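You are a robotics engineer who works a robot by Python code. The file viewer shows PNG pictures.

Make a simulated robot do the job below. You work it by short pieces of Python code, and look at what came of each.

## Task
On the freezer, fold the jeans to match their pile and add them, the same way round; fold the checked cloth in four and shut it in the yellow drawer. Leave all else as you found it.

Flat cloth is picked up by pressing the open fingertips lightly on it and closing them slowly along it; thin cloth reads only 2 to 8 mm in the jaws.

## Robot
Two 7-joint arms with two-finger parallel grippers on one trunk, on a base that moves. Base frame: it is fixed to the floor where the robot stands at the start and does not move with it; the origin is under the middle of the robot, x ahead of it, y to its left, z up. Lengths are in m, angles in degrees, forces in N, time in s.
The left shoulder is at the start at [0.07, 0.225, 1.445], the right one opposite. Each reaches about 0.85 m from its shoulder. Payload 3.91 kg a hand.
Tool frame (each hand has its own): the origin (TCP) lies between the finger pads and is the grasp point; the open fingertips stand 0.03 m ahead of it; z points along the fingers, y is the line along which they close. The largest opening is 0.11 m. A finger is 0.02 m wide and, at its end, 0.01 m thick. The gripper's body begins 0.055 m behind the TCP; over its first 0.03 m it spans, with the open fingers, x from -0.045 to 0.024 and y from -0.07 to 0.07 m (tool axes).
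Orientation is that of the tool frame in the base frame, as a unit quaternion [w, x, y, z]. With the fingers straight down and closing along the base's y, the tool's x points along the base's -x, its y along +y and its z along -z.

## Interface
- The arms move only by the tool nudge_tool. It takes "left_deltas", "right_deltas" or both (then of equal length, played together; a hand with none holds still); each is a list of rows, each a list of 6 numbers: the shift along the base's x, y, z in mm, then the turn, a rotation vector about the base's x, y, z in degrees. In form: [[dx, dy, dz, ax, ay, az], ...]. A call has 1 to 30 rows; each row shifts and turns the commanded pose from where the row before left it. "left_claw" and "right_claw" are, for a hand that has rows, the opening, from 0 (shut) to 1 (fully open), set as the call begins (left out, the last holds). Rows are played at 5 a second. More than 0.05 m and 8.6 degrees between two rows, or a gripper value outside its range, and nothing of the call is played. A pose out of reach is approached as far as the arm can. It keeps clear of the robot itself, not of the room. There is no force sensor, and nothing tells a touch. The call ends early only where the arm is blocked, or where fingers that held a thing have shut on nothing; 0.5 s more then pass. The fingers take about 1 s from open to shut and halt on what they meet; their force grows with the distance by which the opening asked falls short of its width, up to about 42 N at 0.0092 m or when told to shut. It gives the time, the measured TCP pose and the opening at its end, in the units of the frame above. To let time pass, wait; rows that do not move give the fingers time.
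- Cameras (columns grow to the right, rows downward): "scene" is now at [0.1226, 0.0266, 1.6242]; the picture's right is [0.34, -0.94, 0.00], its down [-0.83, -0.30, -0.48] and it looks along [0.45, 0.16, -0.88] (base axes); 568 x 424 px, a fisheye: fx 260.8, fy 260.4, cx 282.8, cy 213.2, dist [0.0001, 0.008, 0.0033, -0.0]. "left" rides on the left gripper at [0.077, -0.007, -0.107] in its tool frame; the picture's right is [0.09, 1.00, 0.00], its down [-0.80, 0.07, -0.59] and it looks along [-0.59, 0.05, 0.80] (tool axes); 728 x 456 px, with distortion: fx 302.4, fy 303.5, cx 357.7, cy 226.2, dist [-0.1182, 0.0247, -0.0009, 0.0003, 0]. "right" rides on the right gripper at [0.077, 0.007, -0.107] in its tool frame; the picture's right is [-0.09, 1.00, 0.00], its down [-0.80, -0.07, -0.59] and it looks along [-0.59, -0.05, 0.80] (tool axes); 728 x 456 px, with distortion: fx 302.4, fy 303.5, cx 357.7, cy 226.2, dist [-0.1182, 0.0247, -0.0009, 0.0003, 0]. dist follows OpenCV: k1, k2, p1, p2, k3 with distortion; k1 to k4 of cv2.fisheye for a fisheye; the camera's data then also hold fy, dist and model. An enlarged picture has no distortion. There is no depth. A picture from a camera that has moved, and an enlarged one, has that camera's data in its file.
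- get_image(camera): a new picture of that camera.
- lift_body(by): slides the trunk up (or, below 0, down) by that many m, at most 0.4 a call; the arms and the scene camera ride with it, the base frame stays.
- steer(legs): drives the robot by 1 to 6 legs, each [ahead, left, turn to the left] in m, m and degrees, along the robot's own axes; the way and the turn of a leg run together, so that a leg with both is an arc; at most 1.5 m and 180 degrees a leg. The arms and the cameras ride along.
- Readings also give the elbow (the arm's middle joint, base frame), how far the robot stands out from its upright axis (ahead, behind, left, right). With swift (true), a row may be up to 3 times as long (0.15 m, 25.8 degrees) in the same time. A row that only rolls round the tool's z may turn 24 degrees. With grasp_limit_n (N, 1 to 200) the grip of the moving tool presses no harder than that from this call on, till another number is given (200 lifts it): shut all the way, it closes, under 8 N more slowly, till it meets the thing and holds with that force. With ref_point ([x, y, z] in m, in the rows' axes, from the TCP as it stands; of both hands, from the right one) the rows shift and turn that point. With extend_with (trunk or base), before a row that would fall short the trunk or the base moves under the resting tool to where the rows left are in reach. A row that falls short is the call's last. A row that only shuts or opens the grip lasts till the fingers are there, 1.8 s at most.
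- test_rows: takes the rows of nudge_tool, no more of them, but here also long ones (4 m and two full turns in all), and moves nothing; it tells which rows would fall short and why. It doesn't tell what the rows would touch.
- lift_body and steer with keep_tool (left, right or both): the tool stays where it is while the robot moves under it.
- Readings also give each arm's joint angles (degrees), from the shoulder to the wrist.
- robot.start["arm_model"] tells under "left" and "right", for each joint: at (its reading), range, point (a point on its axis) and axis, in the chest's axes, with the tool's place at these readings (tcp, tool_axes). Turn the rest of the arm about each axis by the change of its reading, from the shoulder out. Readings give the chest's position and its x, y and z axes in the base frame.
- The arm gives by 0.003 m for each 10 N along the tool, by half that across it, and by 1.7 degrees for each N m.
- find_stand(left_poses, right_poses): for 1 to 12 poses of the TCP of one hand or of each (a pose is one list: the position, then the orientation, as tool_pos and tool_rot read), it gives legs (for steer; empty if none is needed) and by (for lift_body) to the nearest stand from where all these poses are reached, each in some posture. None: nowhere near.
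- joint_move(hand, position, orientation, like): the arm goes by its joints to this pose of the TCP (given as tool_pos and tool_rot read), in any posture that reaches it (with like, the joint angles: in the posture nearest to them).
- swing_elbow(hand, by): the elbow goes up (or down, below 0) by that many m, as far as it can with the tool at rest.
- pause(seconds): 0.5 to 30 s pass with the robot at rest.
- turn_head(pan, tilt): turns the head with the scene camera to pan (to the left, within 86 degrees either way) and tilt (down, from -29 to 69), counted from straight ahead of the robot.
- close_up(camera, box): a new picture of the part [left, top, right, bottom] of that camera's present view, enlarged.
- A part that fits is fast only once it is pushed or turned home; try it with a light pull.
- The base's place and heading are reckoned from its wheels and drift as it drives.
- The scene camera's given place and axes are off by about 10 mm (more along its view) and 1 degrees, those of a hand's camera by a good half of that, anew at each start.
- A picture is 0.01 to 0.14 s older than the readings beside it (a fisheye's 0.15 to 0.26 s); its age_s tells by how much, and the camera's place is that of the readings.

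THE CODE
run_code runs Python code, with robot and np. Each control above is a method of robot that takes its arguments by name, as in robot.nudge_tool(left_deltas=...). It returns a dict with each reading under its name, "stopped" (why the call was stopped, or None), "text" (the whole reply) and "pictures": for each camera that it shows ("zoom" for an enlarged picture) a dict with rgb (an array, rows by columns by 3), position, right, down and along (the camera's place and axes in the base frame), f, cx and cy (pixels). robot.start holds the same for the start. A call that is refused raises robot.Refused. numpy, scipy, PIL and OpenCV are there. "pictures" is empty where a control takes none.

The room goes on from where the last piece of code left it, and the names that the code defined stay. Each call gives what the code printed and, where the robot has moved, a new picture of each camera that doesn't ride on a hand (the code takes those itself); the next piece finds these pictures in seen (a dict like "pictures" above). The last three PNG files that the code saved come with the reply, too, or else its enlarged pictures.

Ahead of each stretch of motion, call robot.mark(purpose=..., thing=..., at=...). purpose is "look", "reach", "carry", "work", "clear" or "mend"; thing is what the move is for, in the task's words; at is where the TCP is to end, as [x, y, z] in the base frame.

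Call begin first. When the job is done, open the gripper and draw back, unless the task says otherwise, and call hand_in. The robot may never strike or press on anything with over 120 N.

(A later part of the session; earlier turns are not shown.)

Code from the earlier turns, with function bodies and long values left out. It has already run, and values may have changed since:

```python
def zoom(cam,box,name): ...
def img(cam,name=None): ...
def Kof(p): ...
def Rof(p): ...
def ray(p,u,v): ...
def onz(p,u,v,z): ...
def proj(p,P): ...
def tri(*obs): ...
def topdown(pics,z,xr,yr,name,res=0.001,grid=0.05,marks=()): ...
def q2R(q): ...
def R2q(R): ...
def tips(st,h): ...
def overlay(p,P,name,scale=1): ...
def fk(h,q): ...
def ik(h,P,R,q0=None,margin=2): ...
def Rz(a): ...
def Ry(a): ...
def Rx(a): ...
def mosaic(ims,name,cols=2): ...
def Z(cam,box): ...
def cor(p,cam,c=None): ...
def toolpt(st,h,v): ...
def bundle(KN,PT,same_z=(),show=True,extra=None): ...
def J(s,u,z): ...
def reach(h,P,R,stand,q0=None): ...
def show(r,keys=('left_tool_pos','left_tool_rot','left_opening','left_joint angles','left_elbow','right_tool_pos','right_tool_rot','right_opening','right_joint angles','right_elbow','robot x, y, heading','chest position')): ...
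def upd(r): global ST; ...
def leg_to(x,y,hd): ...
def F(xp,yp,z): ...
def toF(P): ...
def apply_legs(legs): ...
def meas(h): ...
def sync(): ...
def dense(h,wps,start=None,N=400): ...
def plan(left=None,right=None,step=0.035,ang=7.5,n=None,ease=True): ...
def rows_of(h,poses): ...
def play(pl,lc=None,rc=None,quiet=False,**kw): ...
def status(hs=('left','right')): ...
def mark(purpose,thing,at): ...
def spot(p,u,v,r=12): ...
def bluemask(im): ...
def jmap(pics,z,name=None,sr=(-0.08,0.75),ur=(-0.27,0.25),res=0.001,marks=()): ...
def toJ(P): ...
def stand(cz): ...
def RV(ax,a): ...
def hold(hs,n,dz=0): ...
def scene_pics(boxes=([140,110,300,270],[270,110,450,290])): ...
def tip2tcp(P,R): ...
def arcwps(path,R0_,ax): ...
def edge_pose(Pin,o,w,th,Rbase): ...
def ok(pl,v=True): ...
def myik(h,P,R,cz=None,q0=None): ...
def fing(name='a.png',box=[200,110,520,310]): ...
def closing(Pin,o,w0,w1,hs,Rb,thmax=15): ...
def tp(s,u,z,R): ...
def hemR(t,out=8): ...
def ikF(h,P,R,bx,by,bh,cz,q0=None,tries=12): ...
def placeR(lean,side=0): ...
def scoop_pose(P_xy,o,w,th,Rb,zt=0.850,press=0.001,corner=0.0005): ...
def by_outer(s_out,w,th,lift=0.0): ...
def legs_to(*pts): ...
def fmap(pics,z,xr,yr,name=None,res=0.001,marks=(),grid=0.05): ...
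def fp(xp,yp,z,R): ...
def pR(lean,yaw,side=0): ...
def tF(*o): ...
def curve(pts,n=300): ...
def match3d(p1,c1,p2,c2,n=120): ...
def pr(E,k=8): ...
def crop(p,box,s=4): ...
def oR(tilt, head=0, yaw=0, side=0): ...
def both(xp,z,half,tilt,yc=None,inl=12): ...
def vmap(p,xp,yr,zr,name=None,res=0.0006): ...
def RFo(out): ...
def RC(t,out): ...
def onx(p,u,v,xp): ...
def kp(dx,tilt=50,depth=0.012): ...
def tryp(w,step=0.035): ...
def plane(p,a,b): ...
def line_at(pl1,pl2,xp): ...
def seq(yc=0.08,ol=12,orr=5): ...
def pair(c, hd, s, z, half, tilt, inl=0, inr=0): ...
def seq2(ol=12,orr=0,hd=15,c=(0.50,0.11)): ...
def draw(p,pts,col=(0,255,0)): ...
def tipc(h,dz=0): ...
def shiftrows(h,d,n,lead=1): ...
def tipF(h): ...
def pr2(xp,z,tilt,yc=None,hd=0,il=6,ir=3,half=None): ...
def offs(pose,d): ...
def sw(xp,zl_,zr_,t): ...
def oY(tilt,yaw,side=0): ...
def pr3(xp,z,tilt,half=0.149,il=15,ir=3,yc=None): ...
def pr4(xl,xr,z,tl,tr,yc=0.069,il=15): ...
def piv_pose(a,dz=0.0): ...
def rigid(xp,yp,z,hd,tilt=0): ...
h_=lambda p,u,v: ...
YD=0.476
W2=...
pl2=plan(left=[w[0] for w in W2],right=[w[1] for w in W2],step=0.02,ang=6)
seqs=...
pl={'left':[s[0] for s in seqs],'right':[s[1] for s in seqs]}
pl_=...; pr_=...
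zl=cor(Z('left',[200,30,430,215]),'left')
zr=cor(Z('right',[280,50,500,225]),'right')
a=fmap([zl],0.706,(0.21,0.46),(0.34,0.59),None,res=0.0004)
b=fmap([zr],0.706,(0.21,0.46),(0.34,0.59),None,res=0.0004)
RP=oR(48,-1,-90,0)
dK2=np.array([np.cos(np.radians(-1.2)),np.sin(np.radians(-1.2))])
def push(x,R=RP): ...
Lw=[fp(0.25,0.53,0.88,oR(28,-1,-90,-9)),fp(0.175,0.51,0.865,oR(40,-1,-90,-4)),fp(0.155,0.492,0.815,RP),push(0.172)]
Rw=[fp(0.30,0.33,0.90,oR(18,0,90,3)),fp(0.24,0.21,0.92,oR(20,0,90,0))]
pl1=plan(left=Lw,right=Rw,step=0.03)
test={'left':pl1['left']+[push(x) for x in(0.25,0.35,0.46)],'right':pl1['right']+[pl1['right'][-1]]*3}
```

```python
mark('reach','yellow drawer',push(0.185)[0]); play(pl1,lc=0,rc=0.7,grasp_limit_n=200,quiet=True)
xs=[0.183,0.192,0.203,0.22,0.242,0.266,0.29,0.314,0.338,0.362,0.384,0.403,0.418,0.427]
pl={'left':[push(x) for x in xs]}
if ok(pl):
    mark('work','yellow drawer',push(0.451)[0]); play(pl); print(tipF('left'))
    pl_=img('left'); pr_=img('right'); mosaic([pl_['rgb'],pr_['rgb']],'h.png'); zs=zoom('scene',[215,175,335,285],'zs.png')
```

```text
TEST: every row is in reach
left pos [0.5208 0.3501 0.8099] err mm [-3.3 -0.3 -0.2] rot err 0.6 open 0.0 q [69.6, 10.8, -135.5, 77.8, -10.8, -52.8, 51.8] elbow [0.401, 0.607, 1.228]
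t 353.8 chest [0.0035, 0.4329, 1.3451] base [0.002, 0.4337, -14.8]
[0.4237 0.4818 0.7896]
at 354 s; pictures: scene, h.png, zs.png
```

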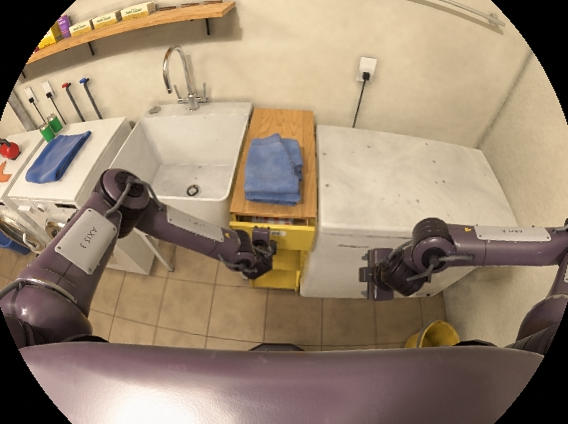

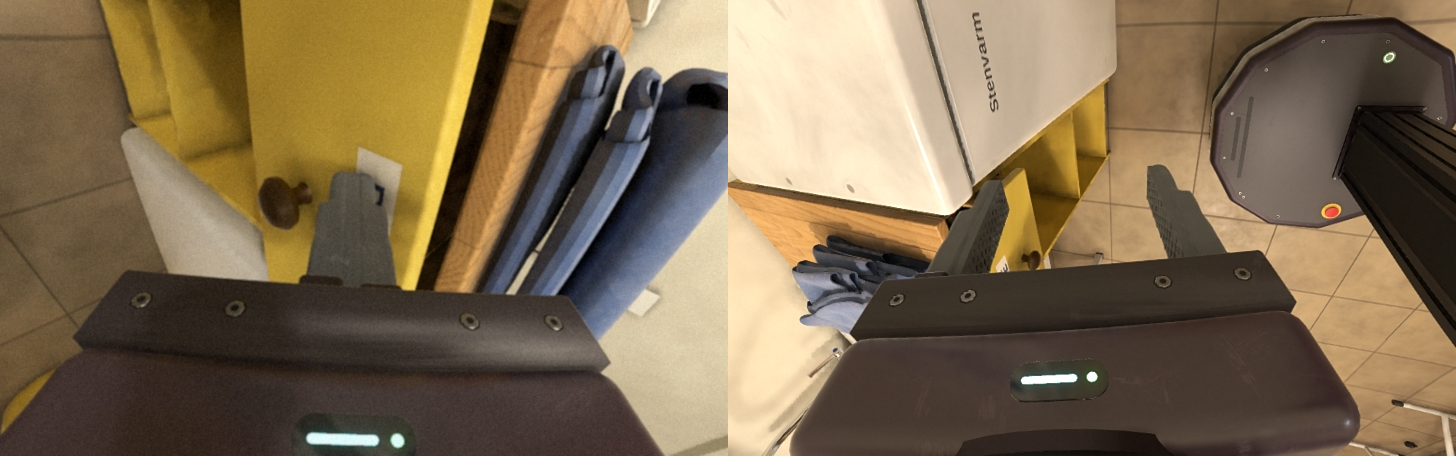

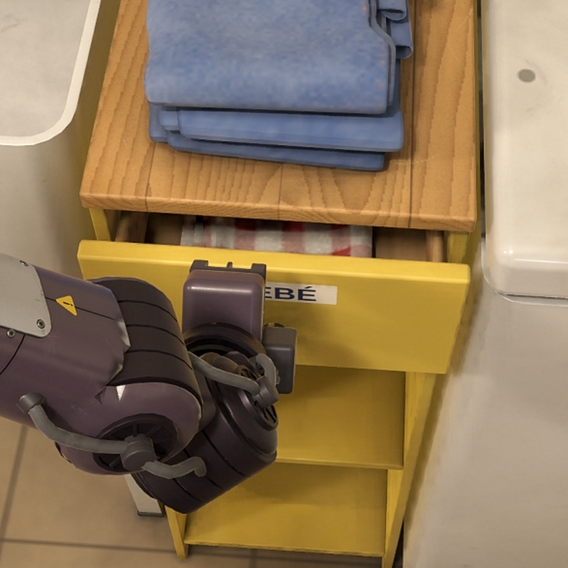

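```python
zsc=cor(zs,'scene')
print('panel inner top',[toF(onz(zsc,u,v,0.827)).round(4) for u,v in[(82,240),(468,264)]],'outer',[toF(onz(zsc,u,v,0.827)).round(4) for u,v in[(78,256),(469,281)]])
print('top edge',[toF(onz(zsc,u,v,0.85)).round(4) for u,v in[(82,194),(475,220)]], 'lower',[toF(onz(zsc,u,v,0.83)).round(4) for u,v in[(82,206),(475,232)]])
pl={'left':[push(x) for x in(0.435,0.443,0.449,0.454,0.457)]}
play(pl); print(tipF('left'))
zs=zoom('scene',[215,175,335,285],'zs.png'); zsc=cor(zs,'scene'); zl=zoom('left',[330,0,600,290],'zl.png')
```

```text
panel inner top [array([0.444 , 0.5907]), array([0.4385, 0.3197])] outer [array([0.4309, 0.5915]), array([0.4249, 0.3194])]
top edge [array([0.4675, 0.5909]), array([0.4604, 0.317 ])] lower [array([0.4706, 0.5944]), array([0.4634, 0.3144])]
left pos [0.5484 0.3413 0.8099] err mm [-4.3 -0.1 -0.2] rot err 0.6 open 0.0 q [66.2, 12.7, -129.0, 72.5, -8.3, -49.2, 42.6] elbow [0.395, 0.617, 1.214]
t 355.0 chest [0.0031, 0.433, 1.3444] base [0.0019, 0.4338, -14.8]
[0.4527 0.4811 0.7896]
at 355 s; pictures: scene, zs.png, zl.png
```

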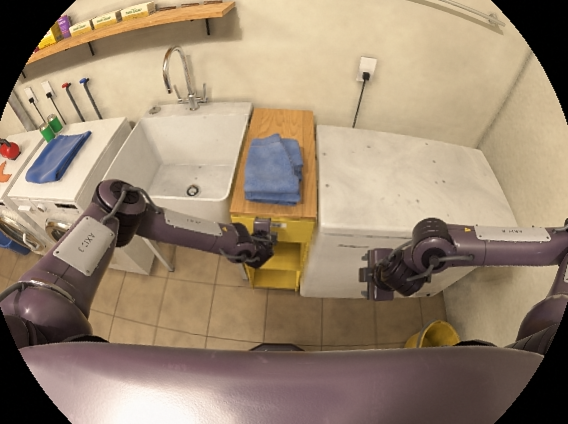

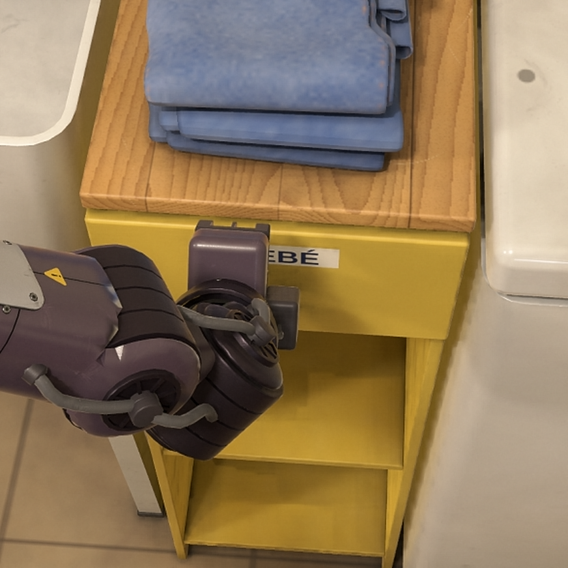

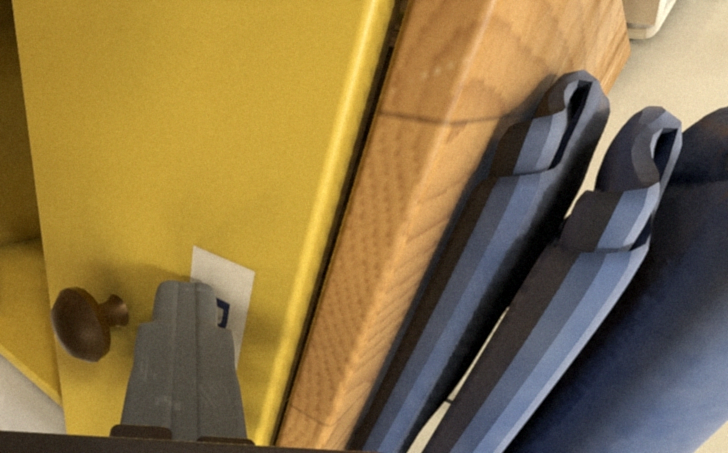

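```python
pl={'left':[push(x) for x in(0.460,0.463)]}
play(pl); print(tipF('left'))
zl=zoom('left',[330,0,600,290],'zl.png')
```

```text
left pos [0.5493 0.3411 0.81  ] err mm [-9.2  1.5 -0.1] rot err 0.8 open 0.0 q [66.0, 12.6, -128.7, 71.8, -8.6, -48.4, 42.4] elbow [0.395, 0.616, 1.213]
t 355.5 chest [0.0009, 0.4339, 1.3445] base [0.0018, 0.4338, -14.8]
[0.4535 0.4811 0.7897]
at 356 s; pictures: scene, zl.png
```

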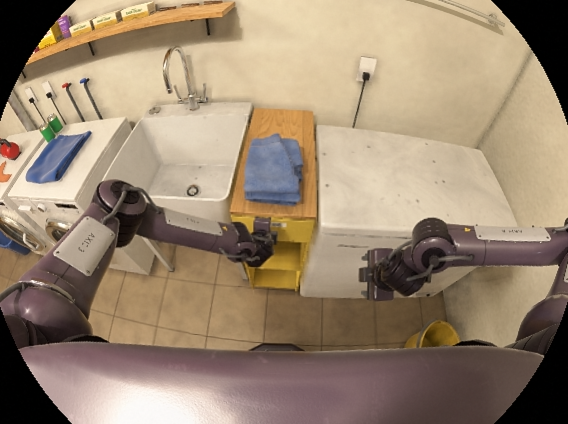

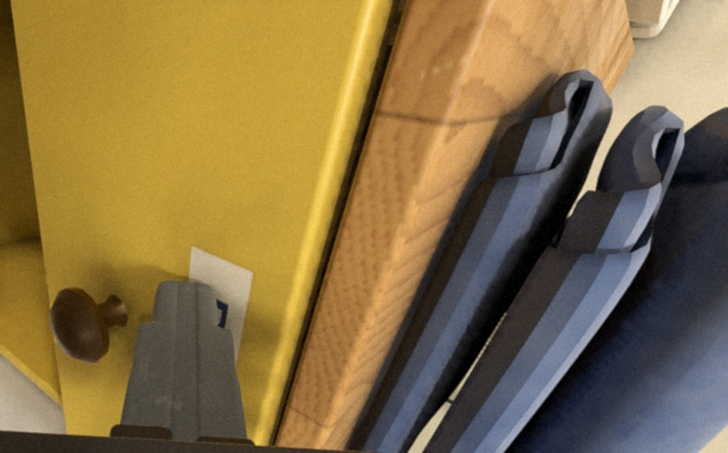

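```python
pl=plan(left=[push(0.44),fp(0.39,0.50,0.815,RP),fp(0.31,0.56,0.875,oR(36,0,-90,-3)),fp(0.25,0.64,0.92,oR(22,0,-90,0))],step=0.035); n=len(pl['left']); print(n)
if ok(pl):
    mark('clear','yellow drawer',pl['left'][-1][0]); play({'left':pl['left'][:3]},quiet=True); play({'left':pl['left'][3:]},lc=0.7)
    status()
    z1=zoom('scene',[215,180,335,290],'z1.png'); z2=zoom('scene',[225,110,330,215],'z2.png'); pl_=img('left'); pr_=img('right'); mosaic([pl_['rgb'],pr_['rgb']],'h.png')
```

```text
10
TEST: every row is in reach
left pos [0.4103 0.547  0.9481] err mm [ 1.5 -0.3  0.3] rot err 0.3 open 0.0766 q [85.4, 62.9, -121.7, 129.8, -47.4, -41.9, 51.8] elbow [0.337, 0.848, 1.3209]
t 358.5 chest [0.0048, 0.4338, 1.3437] base [0.002, 0.4337, -14.8]
left pos [0.4103 0.547  0.9481] err mm [ 1.5 -0.3  0.3] rot err 0.3 open 0.0766 q [85.4, 62.9, -121.7, 129.8, -47.4, -41.9, 51.8] elbow [0.337, 0.848, 1.3209]
right pos [0.2799 0.1365 0.9478] err mm [ 0.5 -0.6 -0.4] rot err 0.3 open 0.077 q [85.1, 63.9, -122.1, 132.2, -50.8, -42.7, 57.7] elbow [0.086, -0.091, 1.321]
t 358.5 chest [0.0048, 0.4338, 1.3437] base [0.002, 0.4337, -14.8]
at 358 s; pictures: scene, z1.png, z2.png, h.png
```

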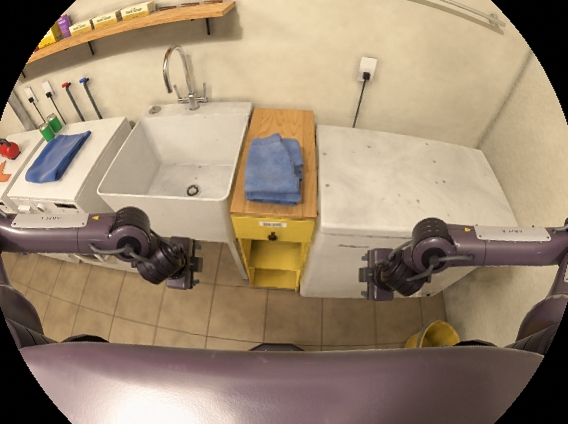

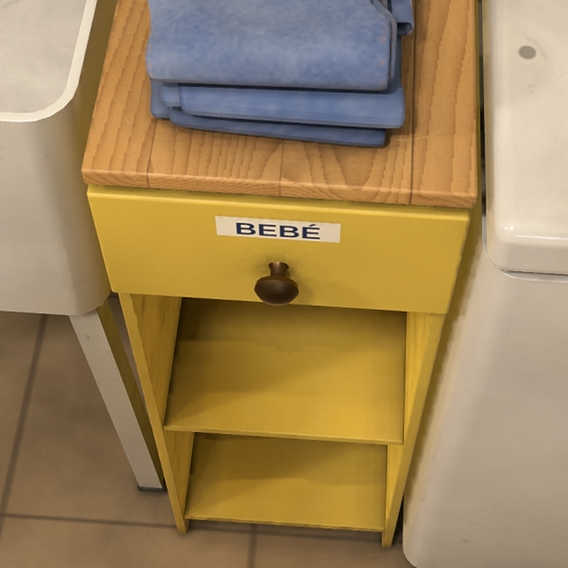

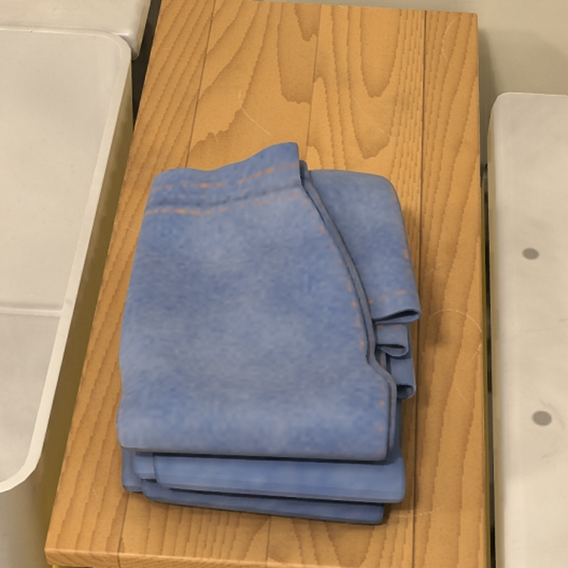

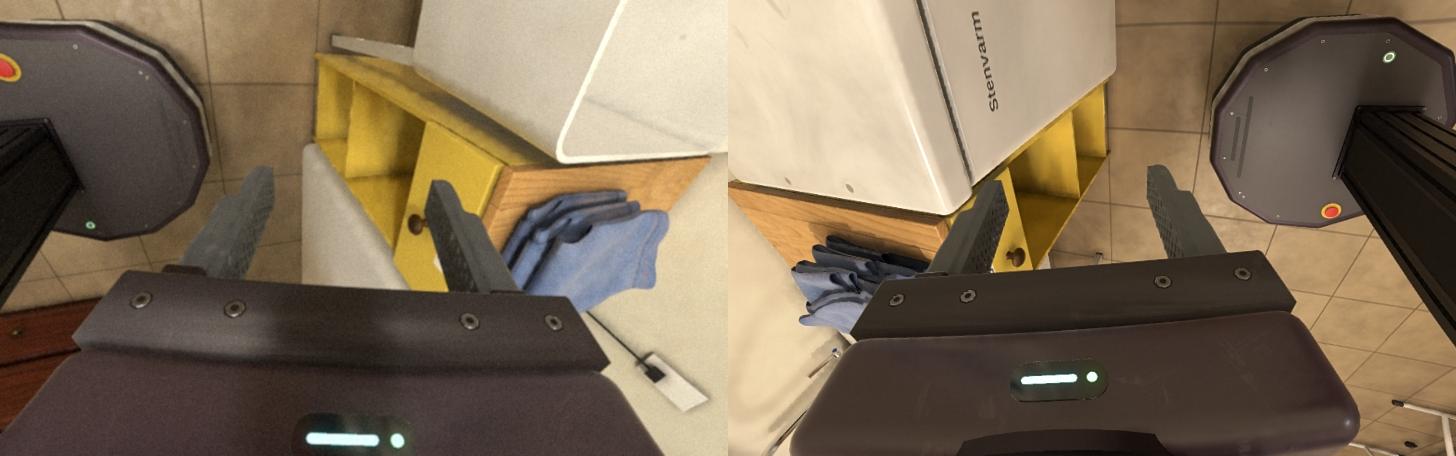

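```python
z1=zoom('left',[390,95,540,215],'z1.png'); z3=zoom('left',[480,160,690,320],'z3.png')
```

```text
at 358 s; pictures: z1.png, z3.png
```

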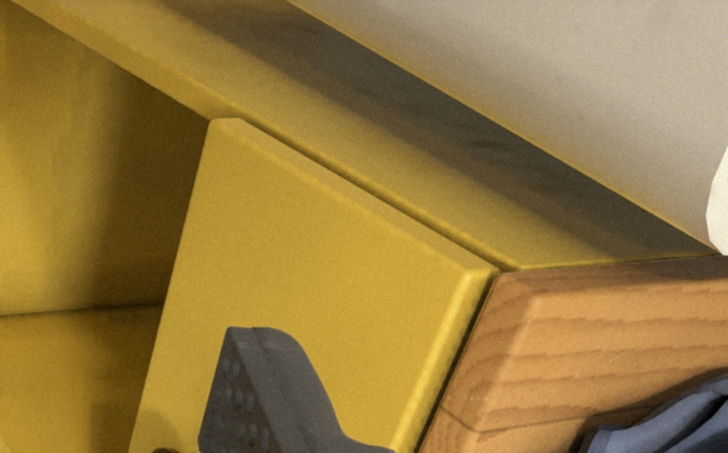

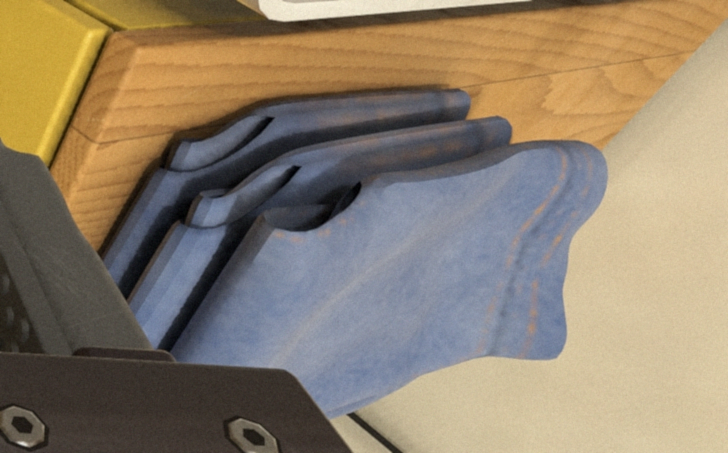

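Request:
hand_in()

```text
Handed in.
```

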